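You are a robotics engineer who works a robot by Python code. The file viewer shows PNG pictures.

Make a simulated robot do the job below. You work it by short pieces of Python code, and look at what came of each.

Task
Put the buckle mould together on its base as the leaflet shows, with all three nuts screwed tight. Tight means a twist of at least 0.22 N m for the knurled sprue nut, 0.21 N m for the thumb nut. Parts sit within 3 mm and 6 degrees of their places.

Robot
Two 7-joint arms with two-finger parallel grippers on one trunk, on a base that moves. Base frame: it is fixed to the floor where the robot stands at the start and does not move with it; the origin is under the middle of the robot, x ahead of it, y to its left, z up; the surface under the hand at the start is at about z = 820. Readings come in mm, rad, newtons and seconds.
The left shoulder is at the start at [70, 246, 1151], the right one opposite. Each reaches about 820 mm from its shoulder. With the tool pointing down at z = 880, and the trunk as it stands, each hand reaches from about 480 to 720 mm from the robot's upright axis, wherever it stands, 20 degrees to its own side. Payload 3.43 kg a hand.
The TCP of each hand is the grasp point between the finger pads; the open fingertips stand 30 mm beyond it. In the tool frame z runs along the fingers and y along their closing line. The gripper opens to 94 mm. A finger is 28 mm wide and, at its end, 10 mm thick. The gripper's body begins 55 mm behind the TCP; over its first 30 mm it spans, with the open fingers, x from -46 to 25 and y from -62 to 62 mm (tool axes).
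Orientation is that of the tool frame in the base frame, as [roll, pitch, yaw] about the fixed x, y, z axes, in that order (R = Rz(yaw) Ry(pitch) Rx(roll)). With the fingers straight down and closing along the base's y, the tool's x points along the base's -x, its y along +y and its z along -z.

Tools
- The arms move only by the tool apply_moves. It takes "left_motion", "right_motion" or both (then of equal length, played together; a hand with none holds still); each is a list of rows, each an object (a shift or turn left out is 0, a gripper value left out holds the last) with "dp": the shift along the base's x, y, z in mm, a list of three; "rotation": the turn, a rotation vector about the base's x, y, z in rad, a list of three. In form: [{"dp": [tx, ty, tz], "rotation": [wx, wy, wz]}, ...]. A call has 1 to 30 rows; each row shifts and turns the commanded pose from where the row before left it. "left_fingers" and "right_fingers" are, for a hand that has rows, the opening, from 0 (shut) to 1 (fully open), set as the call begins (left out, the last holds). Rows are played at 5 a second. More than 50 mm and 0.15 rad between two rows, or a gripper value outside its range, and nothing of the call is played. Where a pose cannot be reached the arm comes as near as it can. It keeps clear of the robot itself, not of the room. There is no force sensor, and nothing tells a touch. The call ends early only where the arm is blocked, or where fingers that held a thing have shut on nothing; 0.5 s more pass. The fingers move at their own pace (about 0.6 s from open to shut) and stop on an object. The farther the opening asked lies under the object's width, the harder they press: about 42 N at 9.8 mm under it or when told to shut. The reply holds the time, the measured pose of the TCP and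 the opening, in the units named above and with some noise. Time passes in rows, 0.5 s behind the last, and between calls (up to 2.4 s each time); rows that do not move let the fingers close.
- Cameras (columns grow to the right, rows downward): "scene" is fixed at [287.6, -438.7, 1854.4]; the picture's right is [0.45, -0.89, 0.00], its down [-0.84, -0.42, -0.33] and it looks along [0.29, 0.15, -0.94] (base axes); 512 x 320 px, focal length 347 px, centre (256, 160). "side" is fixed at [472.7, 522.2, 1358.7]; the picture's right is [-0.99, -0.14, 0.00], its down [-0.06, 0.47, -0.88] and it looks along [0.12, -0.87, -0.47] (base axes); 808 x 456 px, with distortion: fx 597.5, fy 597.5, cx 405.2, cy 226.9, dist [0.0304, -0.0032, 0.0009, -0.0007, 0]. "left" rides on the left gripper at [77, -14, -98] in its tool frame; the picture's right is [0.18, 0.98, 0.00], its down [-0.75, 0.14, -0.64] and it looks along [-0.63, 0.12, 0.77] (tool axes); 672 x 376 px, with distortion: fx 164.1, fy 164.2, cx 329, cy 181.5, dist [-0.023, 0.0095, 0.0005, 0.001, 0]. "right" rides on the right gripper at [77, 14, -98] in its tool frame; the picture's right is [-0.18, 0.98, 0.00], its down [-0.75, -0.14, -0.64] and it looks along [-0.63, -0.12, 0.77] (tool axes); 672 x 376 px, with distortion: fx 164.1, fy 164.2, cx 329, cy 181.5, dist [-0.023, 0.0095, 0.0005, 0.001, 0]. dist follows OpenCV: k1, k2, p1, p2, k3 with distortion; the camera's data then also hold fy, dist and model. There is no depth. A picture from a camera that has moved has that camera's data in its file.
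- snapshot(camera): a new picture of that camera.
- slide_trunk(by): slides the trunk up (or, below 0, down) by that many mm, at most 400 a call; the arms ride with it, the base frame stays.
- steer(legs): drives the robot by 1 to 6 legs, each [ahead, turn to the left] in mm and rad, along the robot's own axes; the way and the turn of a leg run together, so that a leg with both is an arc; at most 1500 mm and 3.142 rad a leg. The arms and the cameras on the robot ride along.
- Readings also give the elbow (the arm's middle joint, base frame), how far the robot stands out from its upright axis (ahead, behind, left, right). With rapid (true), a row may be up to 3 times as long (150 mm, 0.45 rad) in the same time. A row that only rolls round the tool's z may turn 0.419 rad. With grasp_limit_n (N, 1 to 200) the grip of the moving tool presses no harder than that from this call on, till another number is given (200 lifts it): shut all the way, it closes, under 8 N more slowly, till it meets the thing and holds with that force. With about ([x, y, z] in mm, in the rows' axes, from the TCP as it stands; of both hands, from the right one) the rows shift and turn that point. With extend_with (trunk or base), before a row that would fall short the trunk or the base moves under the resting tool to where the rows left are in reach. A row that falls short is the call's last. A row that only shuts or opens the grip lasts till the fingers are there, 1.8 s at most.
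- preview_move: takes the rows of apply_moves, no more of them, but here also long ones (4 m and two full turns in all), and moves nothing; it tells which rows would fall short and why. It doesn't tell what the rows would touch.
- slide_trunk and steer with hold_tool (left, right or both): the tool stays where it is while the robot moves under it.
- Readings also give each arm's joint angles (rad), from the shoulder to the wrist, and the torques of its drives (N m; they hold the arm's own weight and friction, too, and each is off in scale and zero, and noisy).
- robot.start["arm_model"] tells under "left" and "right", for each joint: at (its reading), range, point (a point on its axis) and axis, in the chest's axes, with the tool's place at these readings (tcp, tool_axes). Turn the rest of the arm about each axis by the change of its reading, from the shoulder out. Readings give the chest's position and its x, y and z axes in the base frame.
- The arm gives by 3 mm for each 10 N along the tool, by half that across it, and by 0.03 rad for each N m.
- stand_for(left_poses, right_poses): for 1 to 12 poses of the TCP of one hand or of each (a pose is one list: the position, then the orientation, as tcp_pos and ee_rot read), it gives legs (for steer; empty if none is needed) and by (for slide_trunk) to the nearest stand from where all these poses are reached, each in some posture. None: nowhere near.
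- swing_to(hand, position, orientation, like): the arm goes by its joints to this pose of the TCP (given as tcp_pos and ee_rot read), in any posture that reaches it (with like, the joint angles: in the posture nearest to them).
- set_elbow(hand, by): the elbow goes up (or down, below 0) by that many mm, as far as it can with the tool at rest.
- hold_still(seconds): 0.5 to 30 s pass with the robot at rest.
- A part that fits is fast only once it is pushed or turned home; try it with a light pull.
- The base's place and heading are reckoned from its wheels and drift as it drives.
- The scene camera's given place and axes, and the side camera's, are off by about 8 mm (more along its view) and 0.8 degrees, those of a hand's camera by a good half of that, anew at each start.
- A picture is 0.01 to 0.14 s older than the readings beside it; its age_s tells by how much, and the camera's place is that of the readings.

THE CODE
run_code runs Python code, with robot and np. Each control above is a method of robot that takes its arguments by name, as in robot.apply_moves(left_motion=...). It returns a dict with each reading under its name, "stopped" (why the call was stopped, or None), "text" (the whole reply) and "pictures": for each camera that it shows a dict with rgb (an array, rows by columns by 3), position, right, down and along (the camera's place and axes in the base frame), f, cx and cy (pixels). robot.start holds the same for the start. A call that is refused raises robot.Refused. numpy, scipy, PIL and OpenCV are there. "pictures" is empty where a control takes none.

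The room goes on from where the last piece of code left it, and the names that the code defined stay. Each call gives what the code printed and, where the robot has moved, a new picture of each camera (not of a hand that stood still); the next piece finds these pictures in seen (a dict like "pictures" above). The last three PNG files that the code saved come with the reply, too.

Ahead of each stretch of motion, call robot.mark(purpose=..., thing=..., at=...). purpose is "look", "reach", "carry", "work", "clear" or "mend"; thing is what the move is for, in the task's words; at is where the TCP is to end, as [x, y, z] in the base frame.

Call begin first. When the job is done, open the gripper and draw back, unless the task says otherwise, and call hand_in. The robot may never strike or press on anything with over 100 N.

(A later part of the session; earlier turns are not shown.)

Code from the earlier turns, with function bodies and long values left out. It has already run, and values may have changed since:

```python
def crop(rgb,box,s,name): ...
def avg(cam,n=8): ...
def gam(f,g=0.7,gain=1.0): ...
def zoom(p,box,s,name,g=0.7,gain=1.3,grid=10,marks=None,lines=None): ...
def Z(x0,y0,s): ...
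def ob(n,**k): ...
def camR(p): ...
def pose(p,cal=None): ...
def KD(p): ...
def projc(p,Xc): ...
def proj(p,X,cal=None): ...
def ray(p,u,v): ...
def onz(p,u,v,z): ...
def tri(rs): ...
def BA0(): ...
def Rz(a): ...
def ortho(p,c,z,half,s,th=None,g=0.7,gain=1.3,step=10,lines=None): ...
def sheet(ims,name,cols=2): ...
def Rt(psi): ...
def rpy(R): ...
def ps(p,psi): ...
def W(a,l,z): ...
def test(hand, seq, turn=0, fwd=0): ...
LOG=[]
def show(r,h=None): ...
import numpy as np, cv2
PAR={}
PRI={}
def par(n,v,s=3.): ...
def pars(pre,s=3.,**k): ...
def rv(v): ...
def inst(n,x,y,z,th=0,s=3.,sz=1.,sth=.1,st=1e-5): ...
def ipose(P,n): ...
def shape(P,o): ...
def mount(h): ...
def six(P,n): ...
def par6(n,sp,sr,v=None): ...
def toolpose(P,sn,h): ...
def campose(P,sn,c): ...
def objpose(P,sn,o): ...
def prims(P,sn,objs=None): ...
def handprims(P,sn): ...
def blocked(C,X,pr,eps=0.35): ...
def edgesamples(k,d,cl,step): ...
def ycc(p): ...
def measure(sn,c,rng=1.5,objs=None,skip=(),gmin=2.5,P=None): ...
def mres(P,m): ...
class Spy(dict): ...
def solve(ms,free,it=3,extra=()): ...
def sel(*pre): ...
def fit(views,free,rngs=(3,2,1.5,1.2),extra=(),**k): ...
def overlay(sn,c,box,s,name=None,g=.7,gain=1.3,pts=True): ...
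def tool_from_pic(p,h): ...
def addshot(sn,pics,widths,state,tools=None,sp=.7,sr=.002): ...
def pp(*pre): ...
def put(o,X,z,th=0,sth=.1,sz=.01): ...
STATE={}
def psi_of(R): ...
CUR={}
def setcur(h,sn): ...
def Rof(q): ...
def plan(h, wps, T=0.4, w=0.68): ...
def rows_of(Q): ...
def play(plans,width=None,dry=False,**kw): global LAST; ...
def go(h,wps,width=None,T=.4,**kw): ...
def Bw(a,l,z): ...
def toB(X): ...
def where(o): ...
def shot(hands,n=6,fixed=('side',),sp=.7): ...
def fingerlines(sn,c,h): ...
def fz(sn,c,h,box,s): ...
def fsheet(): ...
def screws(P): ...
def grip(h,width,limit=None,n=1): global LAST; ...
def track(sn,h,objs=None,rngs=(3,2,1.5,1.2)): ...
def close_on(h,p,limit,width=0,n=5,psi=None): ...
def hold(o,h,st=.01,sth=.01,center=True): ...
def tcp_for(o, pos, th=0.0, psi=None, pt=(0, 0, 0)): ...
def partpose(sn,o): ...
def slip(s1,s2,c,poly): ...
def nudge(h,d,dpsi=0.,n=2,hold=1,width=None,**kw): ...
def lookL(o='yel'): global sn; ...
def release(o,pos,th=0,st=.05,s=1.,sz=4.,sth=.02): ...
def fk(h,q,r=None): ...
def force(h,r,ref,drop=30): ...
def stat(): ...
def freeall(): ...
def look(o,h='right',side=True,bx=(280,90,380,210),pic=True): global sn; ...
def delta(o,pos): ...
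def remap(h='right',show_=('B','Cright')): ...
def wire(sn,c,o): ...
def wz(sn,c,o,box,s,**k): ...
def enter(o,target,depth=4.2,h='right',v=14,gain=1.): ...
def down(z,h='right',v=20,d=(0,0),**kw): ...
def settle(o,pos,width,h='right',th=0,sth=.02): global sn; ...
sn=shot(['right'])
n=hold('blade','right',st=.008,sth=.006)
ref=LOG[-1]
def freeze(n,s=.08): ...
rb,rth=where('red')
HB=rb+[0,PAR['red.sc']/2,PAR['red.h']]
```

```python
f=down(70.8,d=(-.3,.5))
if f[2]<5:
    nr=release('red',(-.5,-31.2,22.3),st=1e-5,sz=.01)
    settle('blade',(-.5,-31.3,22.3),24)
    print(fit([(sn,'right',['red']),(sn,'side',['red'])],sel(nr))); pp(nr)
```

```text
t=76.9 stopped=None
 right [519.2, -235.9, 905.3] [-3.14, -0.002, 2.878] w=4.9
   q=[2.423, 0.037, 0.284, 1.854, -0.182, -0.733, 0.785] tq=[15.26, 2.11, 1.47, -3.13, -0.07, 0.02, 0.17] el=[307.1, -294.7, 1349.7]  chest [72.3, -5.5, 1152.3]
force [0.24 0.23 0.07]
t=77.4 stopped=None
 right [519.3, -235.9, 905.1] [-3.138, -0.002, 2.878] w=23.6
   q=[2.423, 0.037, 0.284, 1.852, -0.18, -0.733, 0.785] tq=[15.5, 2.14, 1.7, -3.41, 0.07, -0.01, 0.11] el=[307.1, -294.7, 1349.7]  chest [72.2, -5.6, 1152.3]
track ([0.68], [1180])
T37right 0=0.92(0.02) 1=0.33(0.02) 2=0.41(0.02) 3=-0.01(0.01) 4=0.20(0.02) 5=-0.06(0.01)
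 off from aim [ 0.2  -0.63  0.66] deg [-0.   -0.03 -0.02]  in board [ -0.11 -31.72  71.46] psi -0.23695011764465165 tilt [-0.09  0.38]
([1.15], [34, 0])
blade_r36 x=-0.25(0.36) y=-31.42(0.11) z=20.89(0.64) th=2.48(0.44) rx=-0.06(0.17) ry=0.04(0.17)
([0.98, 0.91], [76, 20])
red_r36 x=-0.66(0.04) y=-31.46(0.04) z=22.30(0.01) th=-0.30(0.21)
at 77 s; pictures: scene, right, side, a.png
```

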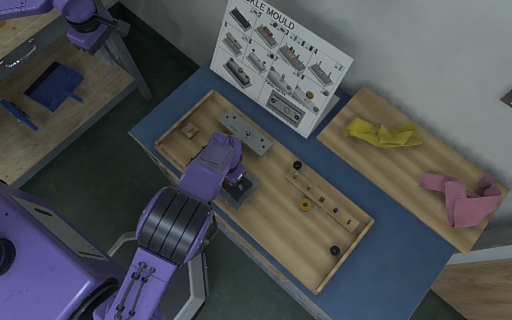

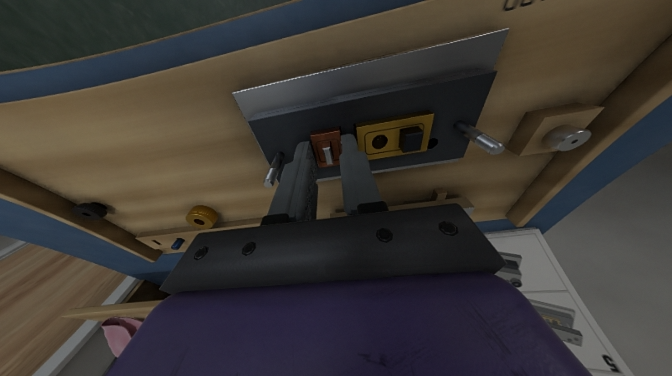

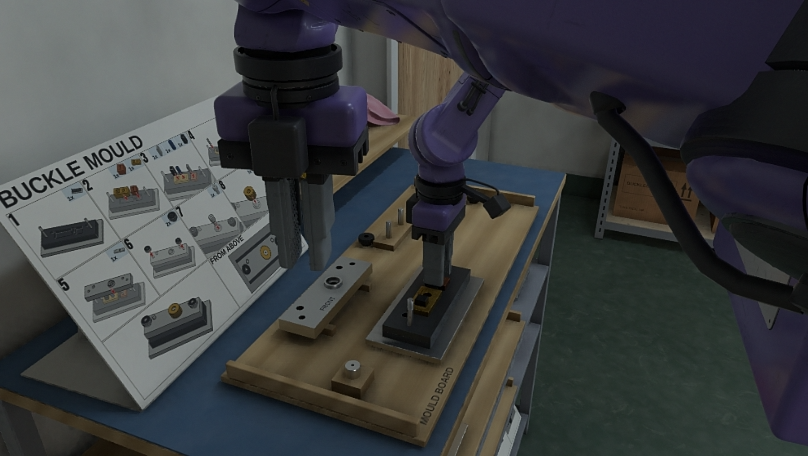

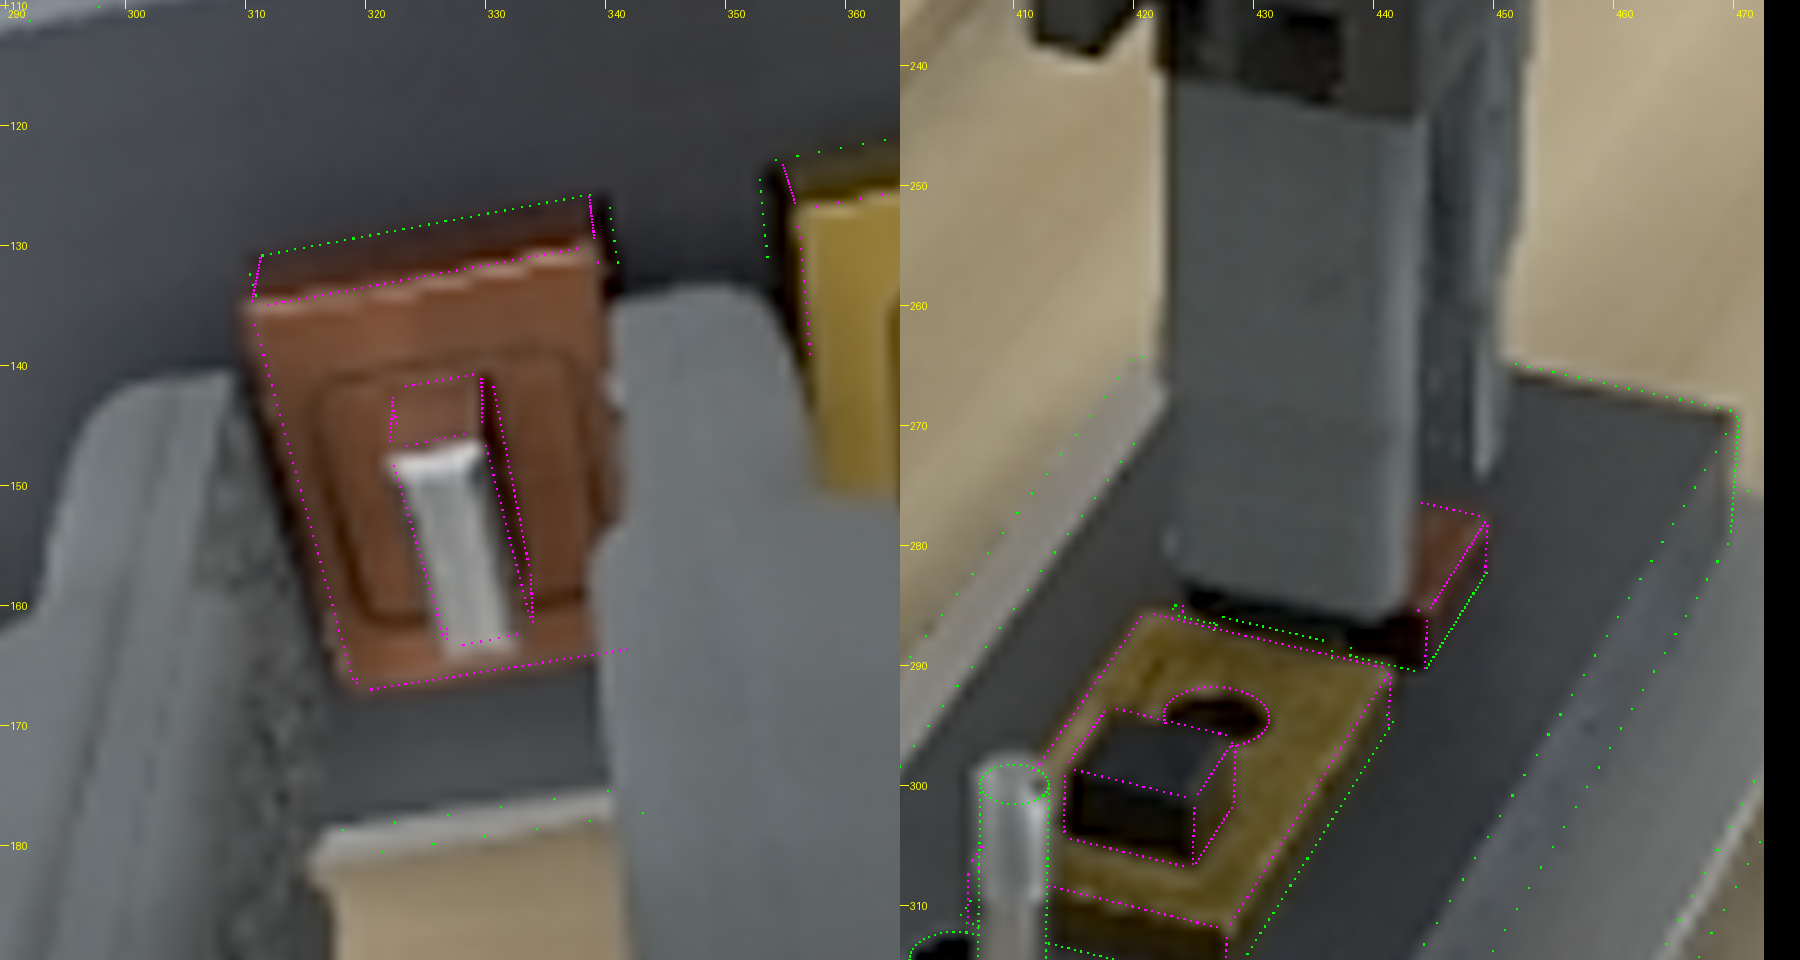

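```python
inst(STATE['blade'][1],-.5,-31.5,22.3,0,s=.3,sz=1,sth=.01)
b,th=where('blue'); a=PAR['B.th']+np.radians(45); g=Bw(b[0],b[1],44.5)-Rz(a)@[3,0,0]
robot.mark(purpose='reach',thing='blue round core',at=list(g))
c=CUR['right'].copy()
go('right',[(c[:3]+[0,0,24],None,70),(Bw(22,-45,116),c[3]+.08,130),(Bw(112,-245,112),a-.12,220),(g+[0,0,42],a,170),(g+[0,0,15],a,70),(g,a,35)])
sn=shot(['right'],fixed=('side',)); track(sn,'right'); s0=sn
print('err',(g-CUR['right'][:3])@Rz(a))
print(fit([(sn,'side',['blade','red','yel','black'])],sel(*[STATE[o][1] for o in['blade','black']]))); pp(STATE['blade'][1],STATE['black'][1])
sheet([overlay(sn,'right',(290,110,365,190),11),overlay(sn,'side',(395,255,470,330),11)],'a.png')
```

```text
t=81.2 stopped=None
 right [577.5, -557.3, 876.9] [3.136, 0.003, -2.613] w=23.6
   q=[2.002, 0.661, 0.323, 1.066, -0.337, -1.199, -0.459] tq=[18.49, -5.99, 3.37, -3.95, 0.01, 0.07, 0.09] el=[293.5, -464.5, 1223.2]  chest [72.2, -5.7, 1152.1]
track ([0.6], [554])
T38right 0=0.03(0.03) 1=0.35(0.02) 2=-0.29(0.04) 3=-0.09(0.01) 4=0.20(0.04) 5=0.03(0.01)
 off from aim [-1.2  -0.63 -1.05] deg [0.02 0.36 0.26]  in board [ 137.16 -328.8    43.45] psi 45.01775362605218 tilt [0.36 0.26]
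err [ 1.36 -0.07  1.05]
([0.66], [208])
blade_r36 x=-0.63(0.14) y=-31.57(0.28) z=22.65(0.23) th=0.23(0.56)
black_r28 x=-0.49(0.17) y=34.53(0.38) z=22.54(0.31) th=-0.10(0.78) rx=0.03(0.17) ry=-0.01(0.17)
at 81 s; pictures: scene, right, side, a.png
```

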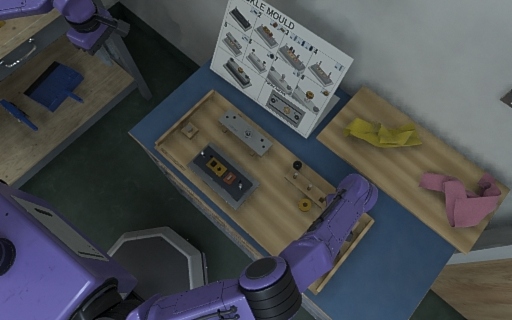

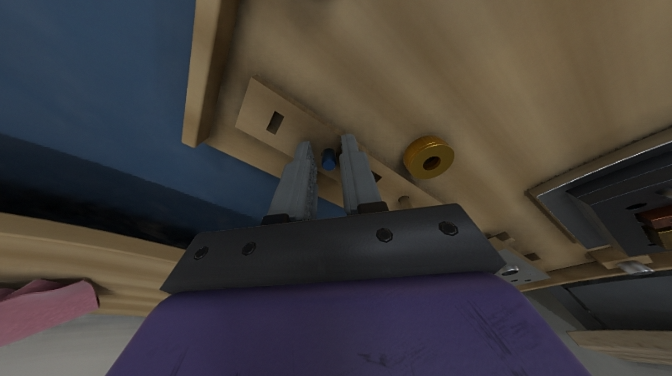

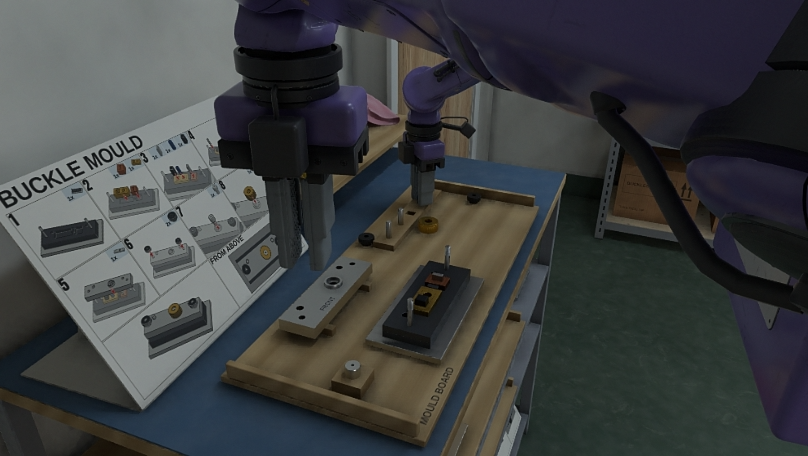

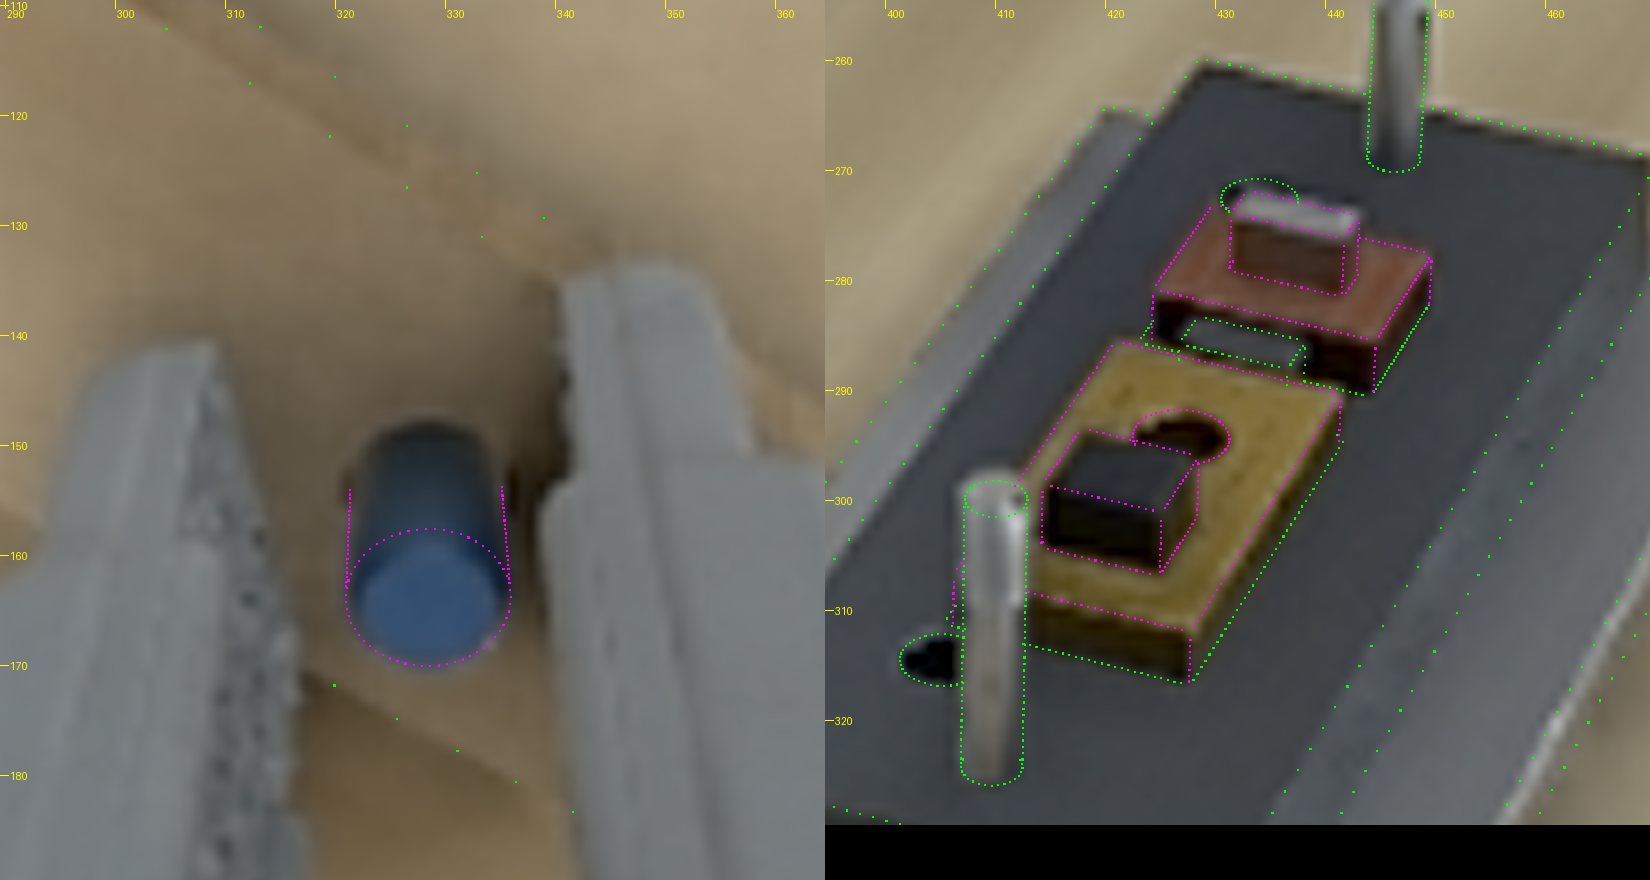

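```python
nudge('right',(0.5,0.5,0.6),n=1,hold=2,width=0,grasp_limit_n=200)
sn=shot(['right']); track(sn,'right',[o for o in stat() if o!='blue']); s1=sn
assert 8<LAST['right_width']<13
n=hold('blue','right',st=.008,sth=1e-5); PRI[n+'.y']=(0,.12); PRI[n+'.x']=(PAR[n+'.x'],.4); par(n+'.th',0,1e-5); PRI[n+'.z']=(PAR[n+'.z'],.15)
yb,yth=where('yel'); HR=yb+[0,PAR['yel.rc'],PAR['yel.h']]; print(HR)
p,a=tcp_for('blue',HR+[0,0,3],psi=PAR['B.th']+np.pi/2)
robot.mark(purpose='carry',thing='blue round core into the round hole of the yellow insert',at=list(p-[0,0,18]))
c=CUR['right'].copy()
go('right',[(c[:3]+[0,0,18],None,35),(c[:3]+[0,0,48],None,80),(Bw(105,-250,110),c[3]+.2,170),(Bw(36,-10,110),a,190),(p+[0,0,15],a,90),(p,a,25)])
look('blue'); ref=LOG[-1]
sheet([wz(s,'right','blue',(307,126,347,176),15,g=.6,gain=1.6) for s in(s0,s1,sn)],'b.png',3)
```

```text
t=82.1 stopped=None
 right [577.0, -557.1, 877.9] [3.138, 0.003, -2.613] w=10.2
   q=[2.002, 0.66, 0.323, 1.065, -0.337, -1.199, -0.457] tq=[19.09, -5.66, 3.27, -3.8, -0.02, 0.05, 0.1] el=[294.8, -466.2, 1223.8]  chest [72.1, -5.7, 1152.1]
track ([0.51], [530])
T39right 0=1.36(0.04) 1=-0.46(0.02) 2=0.02(0.03) 3=-0.05(0.01) 4=0.11(0.04) 5=-0.06(0.01)
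 off from aim [ 0.65  0.21 -0.09] deg [ 0.01 -0.11 -0.14]  in board [ 138.23 -327.92   43.96] psi 45.02883336826522 tilt [0.26 0.13]
held [  2.96  -0.14 -43.96] -45.028481367491786
[-0.41 11.59 40.18]
t=86.7 stopped=None
 right [529.8, -196.6, 921.4] [-3.134, 0.002, -1.826] w=10.2
   q=[2.29, 0.262, 0.59, 1.806, -0.593, -0.976, -0.323] tq=[16.06, 1.05, 3.87, -2.94, -0.08, 0.07, 0.14] el=[317.3, -357.0, 1318.7]  chest [72.2, -5.6, 1152.3]
([0.59, 1.16], [826, 18])
blue_h39 x=2.97(0.18) y=-0.02(0.08) z=-43.92(0.13) rx=0.21(0.40) ry=0.27(0.40)
  blue in board [ 0.57 11.54 44.02] yaw 90.13 axis leans (deg, a l) [-0.27  0.11]
 tcp [ 0.2   8.45 87.93] off aim [ 0.61 -0.18  0.79] [ 0.14  0.04 -0.5 ]
at 87 s; pictures: scene, right, side, a.png, b.png
```

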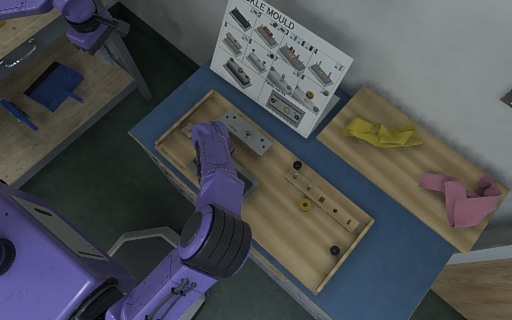

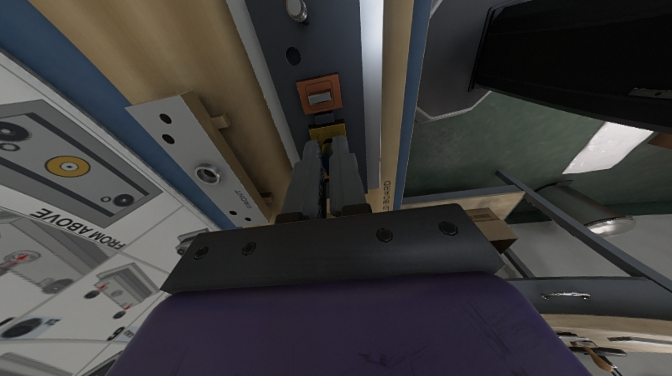

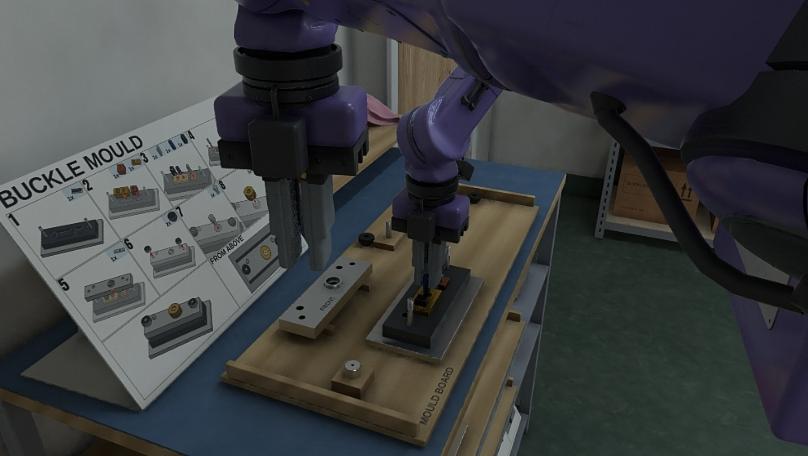

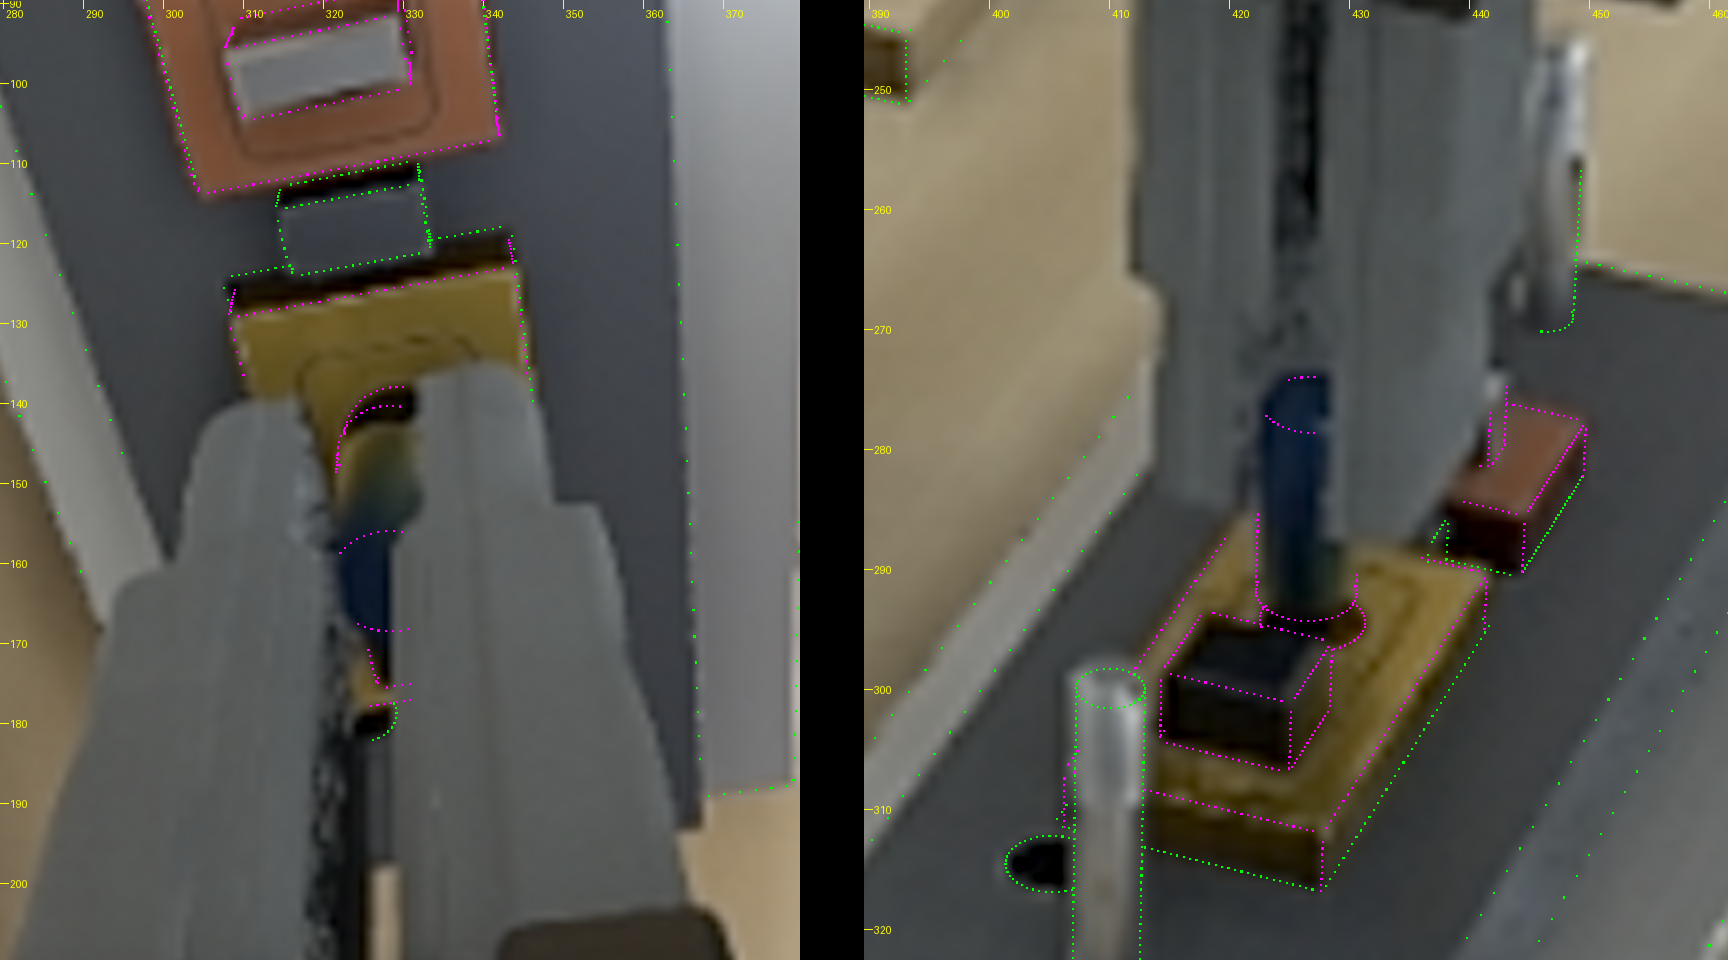

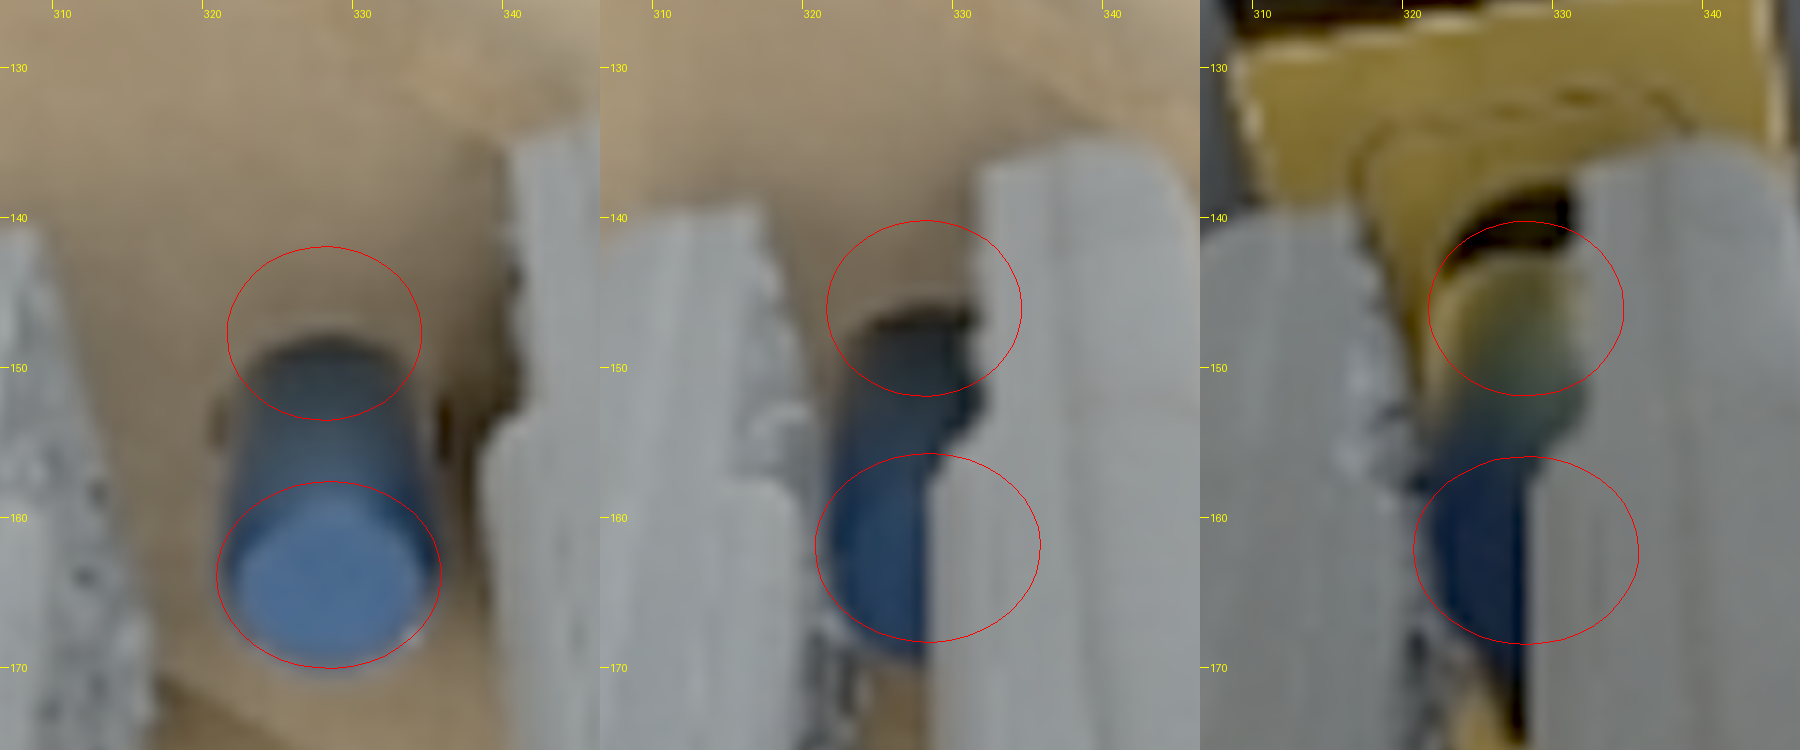

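```python
PAR[n+'.x']=3.1; freeze(n)
b,f=enter('blue',HR,depth=4.2,gain=.75,v=10)
```

```text
t=88.3 stopped=None
 right [529.0, -196.8, 915.3] [-3.132, 0.002, -1.828] w=10.2
   q=[2.278, 0.251, 0.585, 1.799, -0.6, -0.965, -0.323] tq=[13.97, -0.07, 3.93, -2.19, 0.19, 0.65, 0.14] el=[319.2, -353.3, 1317.0]  chest [70.3, -5.2, 1150.6]
([0.59, 1.11], [798, 10])
blue_h39 x=3.10(0.08) y=-0.06(0.06) z=-43.91(0.08) th=-0.00(0.06) rx=0.21(0.06) ry=0.27(0.06)
  blue in board [ 0.11 11.7  38.6 ] yaw 90.11 axis leans (deg, a l) [-0.26  0.2 ]
 tcp [-0.3   8.54 82.5 ] off aim [0.25 0.15 2.62] [-0.03 -0.08  0.03]
force [-0.32 -3.11  5.65] depth 1.5782958398077227
at 88 s; pictures: scene, right, side, a.png
```

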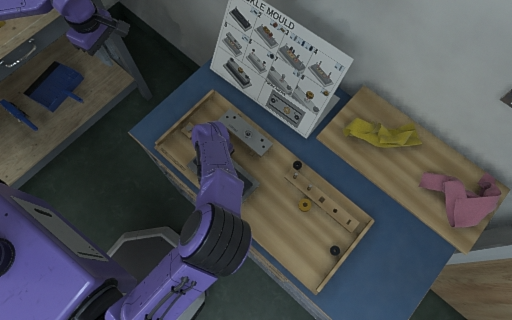

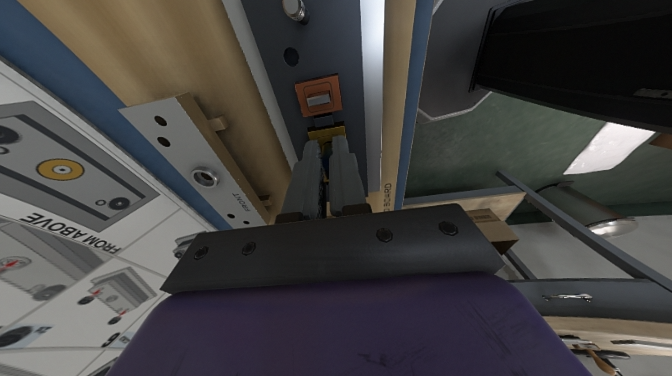

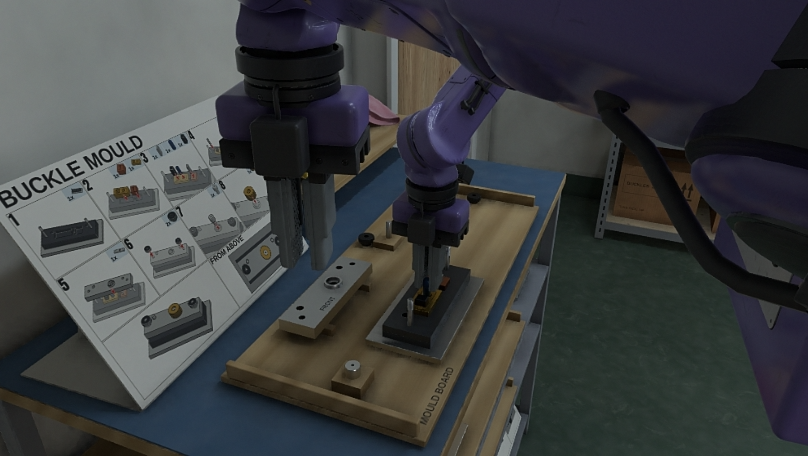

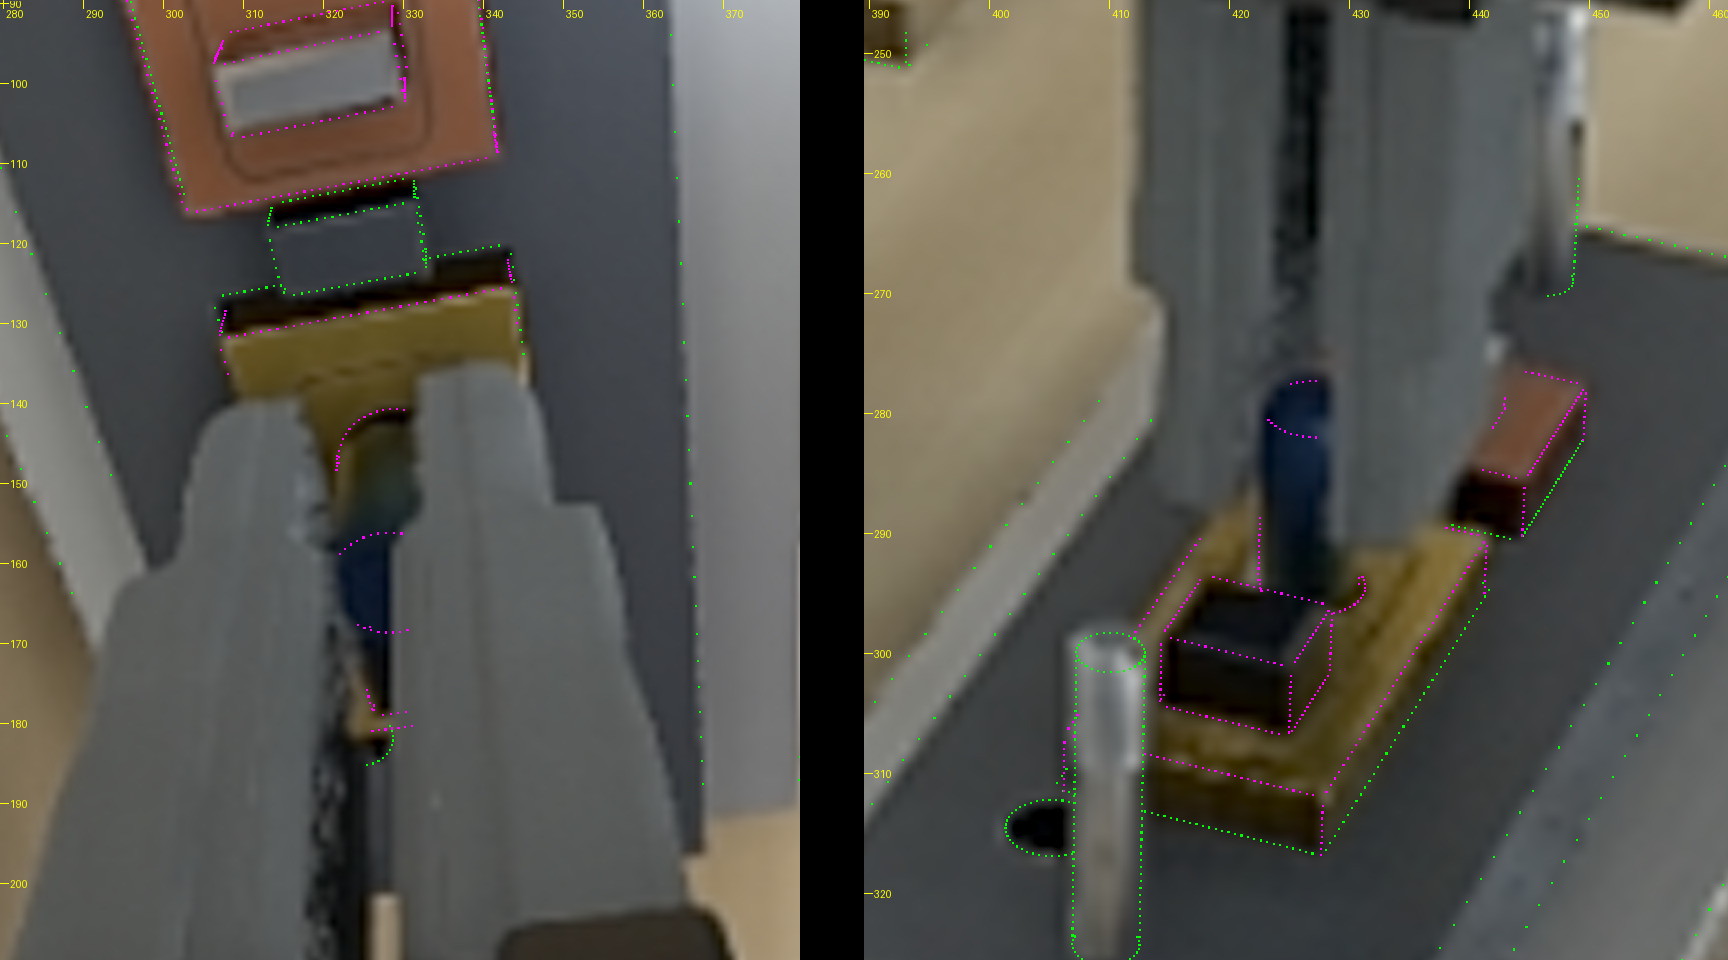

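```python
nudge('right',(-0.7,-2.3,0.3),n=3,hold=1)
b=look('blue'); print(force('right',LOG[-1],ref))
```

```text
t=89.1 stopped=None
 right [528.8, -196.8, 913.5] [-3.134, 0.005, -1.826] w=10.2
   q=[2.279, 0.258, 0.579, 1.81, -0.609, -0.953, -0.326] tq=[17.01, 2.62, 3.57, -2.72, -0.15, -0.05, 0.1] el=[320.7, -357.2, 1316.4]  chest [71.6, -5.1, 1151.4]
([0.58, 1.32], [798, 8])
blue_h39 x=3.11(0.08) y=-0.02(0.07) z=-43.91(0.08) th=-0.00(0.06) rx=0.21(0.06) ry=0.27(0.06)
  blue in board [-0.58 10.3  36.22] yaw 90.13 axis leans (deg, a l) [-0.26  0.04]
 tcp [-0.95  7.01 80.11] off aim [ 0.05  0.77 -2.69] [ 0.02  0.15 -0.04]
[ 0.36  1.03 -1.79]
at 89 s; pictures: scene, side, a.png
```

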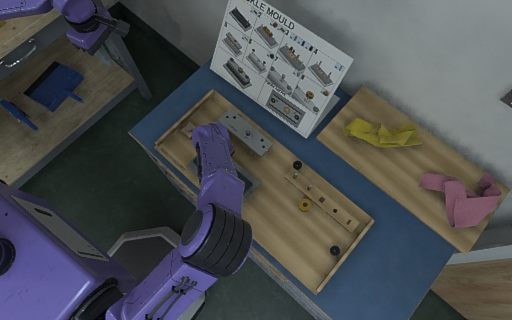

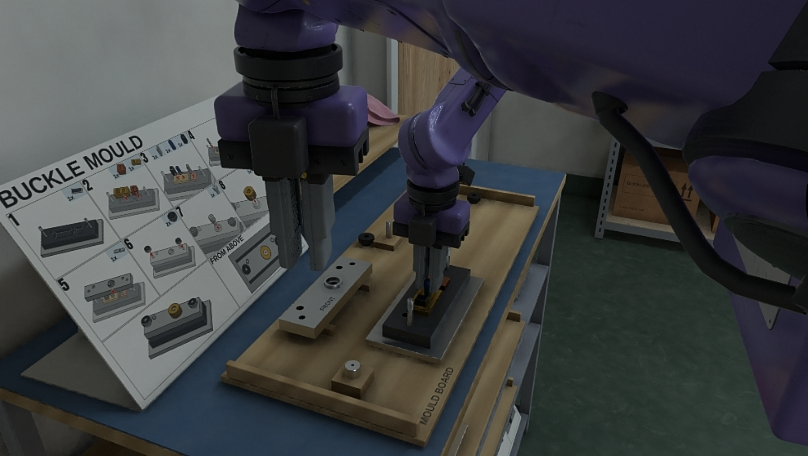

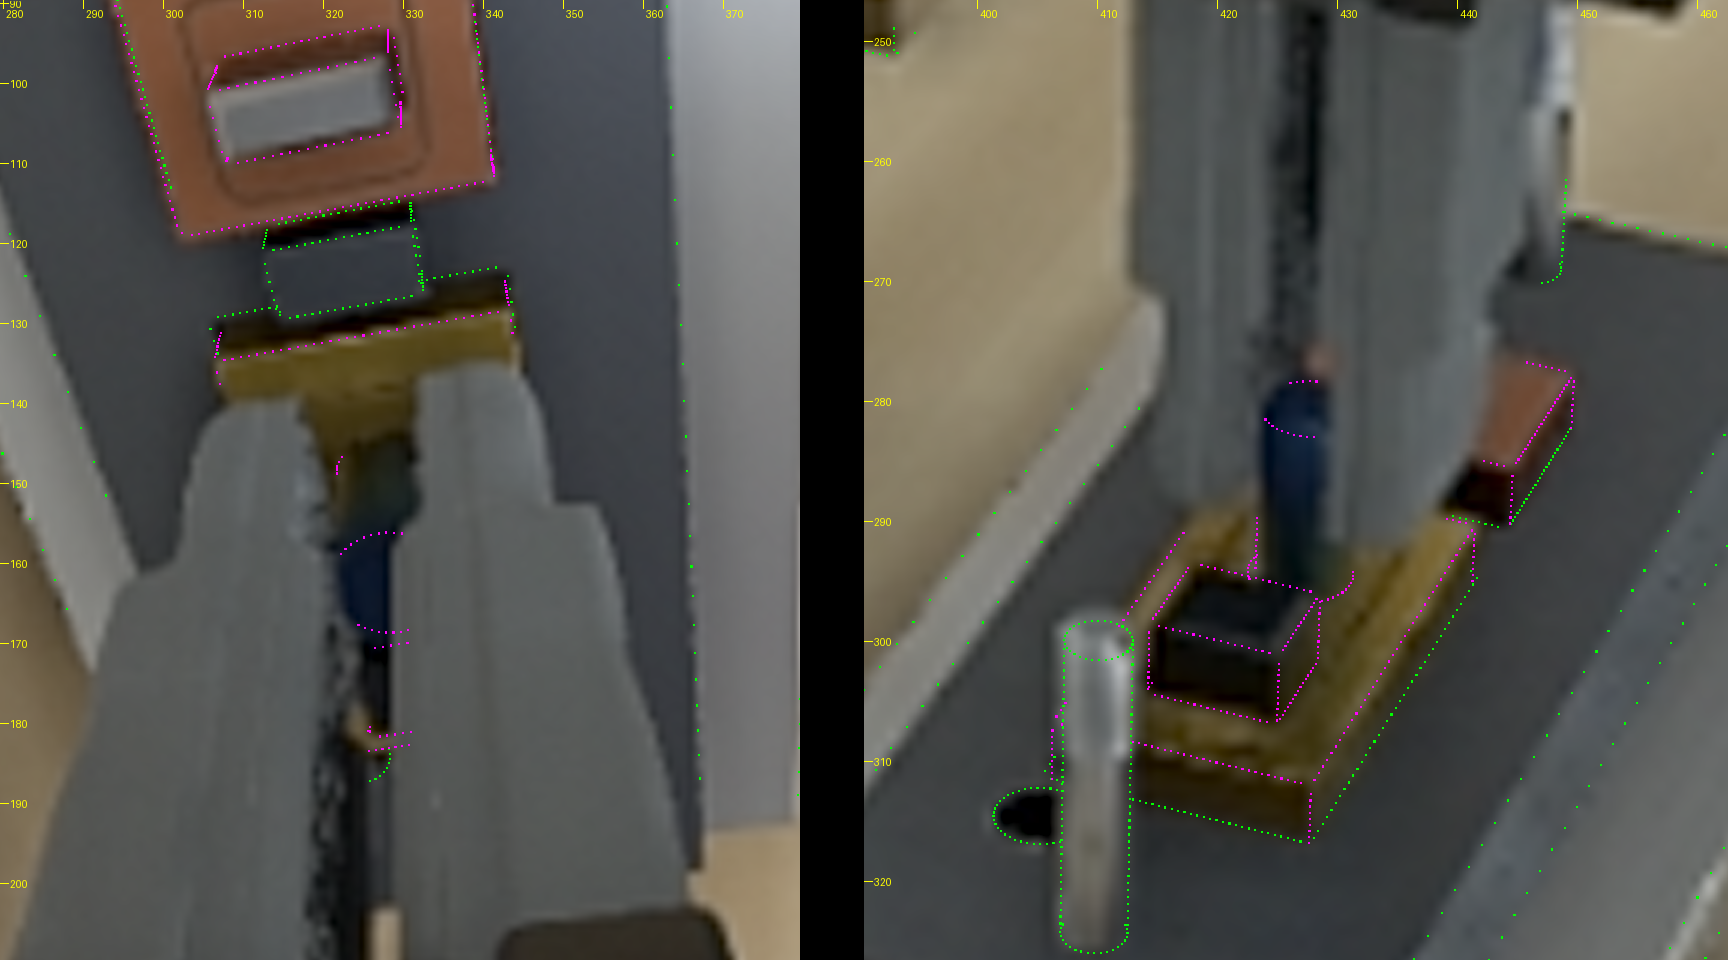

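```python
f=down(70.6,d=(0.1,.7))
if f[2]<5: settle('blue',(HR[0],HR[1],22.3),22,sth=1e-5)
shape0=shape
def shape(P,o):
    if o in('dow1','dow2'):
        g=lambda k:P['dow.'+k]; c=g('c')
        return [('b','cyl',(0,0,c),(g('r'),g('r'),g('h')-2*c),.5),('t','circ',(0,0,g('h')),(g('rt'),g('rt'),0),1.5)]
    return shape0(P,o)
par('dow.c',1.2,.1); par('dow.rt',3.9,.5); par('dow.h',43.3,2)
for o in('dow1_0','dow2_0'): PRI[o+'.rx']=PRI[o+'.ry']=(0,.002)
DV=[(s,c,['dow1','dow2']) for s,c in [('0','side'),('0','scene'),('2','right'),('17','right'),('25','right'),('26','right'),('30','right'),('31','right')]]
print(fit(DV,sel('dow','dow1_0','dow2_0'),rngs=(1.5,1.2,1.))); pp('dow','dow1_0','dow2_0')
sheet([overlay(s,'right',(Bw(*where(o)[0][:2],35),22),12) for s,o in [('2','dow1'),('17','dow1'),('25','dow2'),('30','dow1'),('30','dow2'),('31','dow2')]],'b.png',3)
```

```text
t=90.2 stopped=None
 right [528.5, -197.7, 904.7] [-3.132, 0.003, -1.826] w=10.2
   q=[2.26, 0.246, 0.572, 1.805, -0.623, -0.932, -0.325] tq=[16.05, 1.09, 3.92, -2.93, -0.03, 0.13, 0.17] el=[323.2, -351.8, 1312.3]  chest [71.8, -5.2, 1151.4]
force [ 0.05 -0.31  0.06]
t=91.2 stopped=None
 right [528.3, -197.8, 904.3] [-3.132, 0.003, -1.826] w=22.4
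   q=[2.26, 0.246, 0.571, 1.806, -0.623, -0.93, -0.325] tq=[16.08, 1.16, 3.86, -2.87, 0.03, -0.01, 0.11] el=[324.1, -355.1, 1312.9]  chest [71.8, -5.1, 1151.4]
track ([0.62], [834])
T43right 0=-0.25(0.02) 1=0.63(0.02) 2=1.24(0.04) 3=-0.01(0.03) 4=-0.00(0.02) 5=-0.12(0.01)
 off from aim [-0.42 -0.23  0.33] deg [-0.03 -0.05  0.01]  in board [-1.2   7.39 70.93] psi 90.09215233666183 tilt [ 0.05 -0.49]
([0.62, 1.03], [26, 21])
blue_r42 x=-0.62(0.09) y=10.71(0.13) z=22.00(0.14) rx=0.07(0.17) ry=-0.02(0.17)
([0.43, 1.25, 0.27, 0.34, 0.32, 0.7, 0.29, 0.35], [85, 67, 67, 71, 43, 37, 95, 71])
dow r=4.95(0.02) h=44.21(0.03) c=1.28(0.06) rt=3.76(0.01)
dow1_0 x=140.32(0.07) y=-170.28(0.07) z=-0.00(0.01) rx=0.02(0.09) ry=0.05(0.09)
dow2_0 x=140.24(0.08) y=-225.55(0.09) z=0.00(0.01) rx=0.01(0.10) ry=0.06(0.10)
at 91 s; pictures: scene, right, side, a.png, b.png
```

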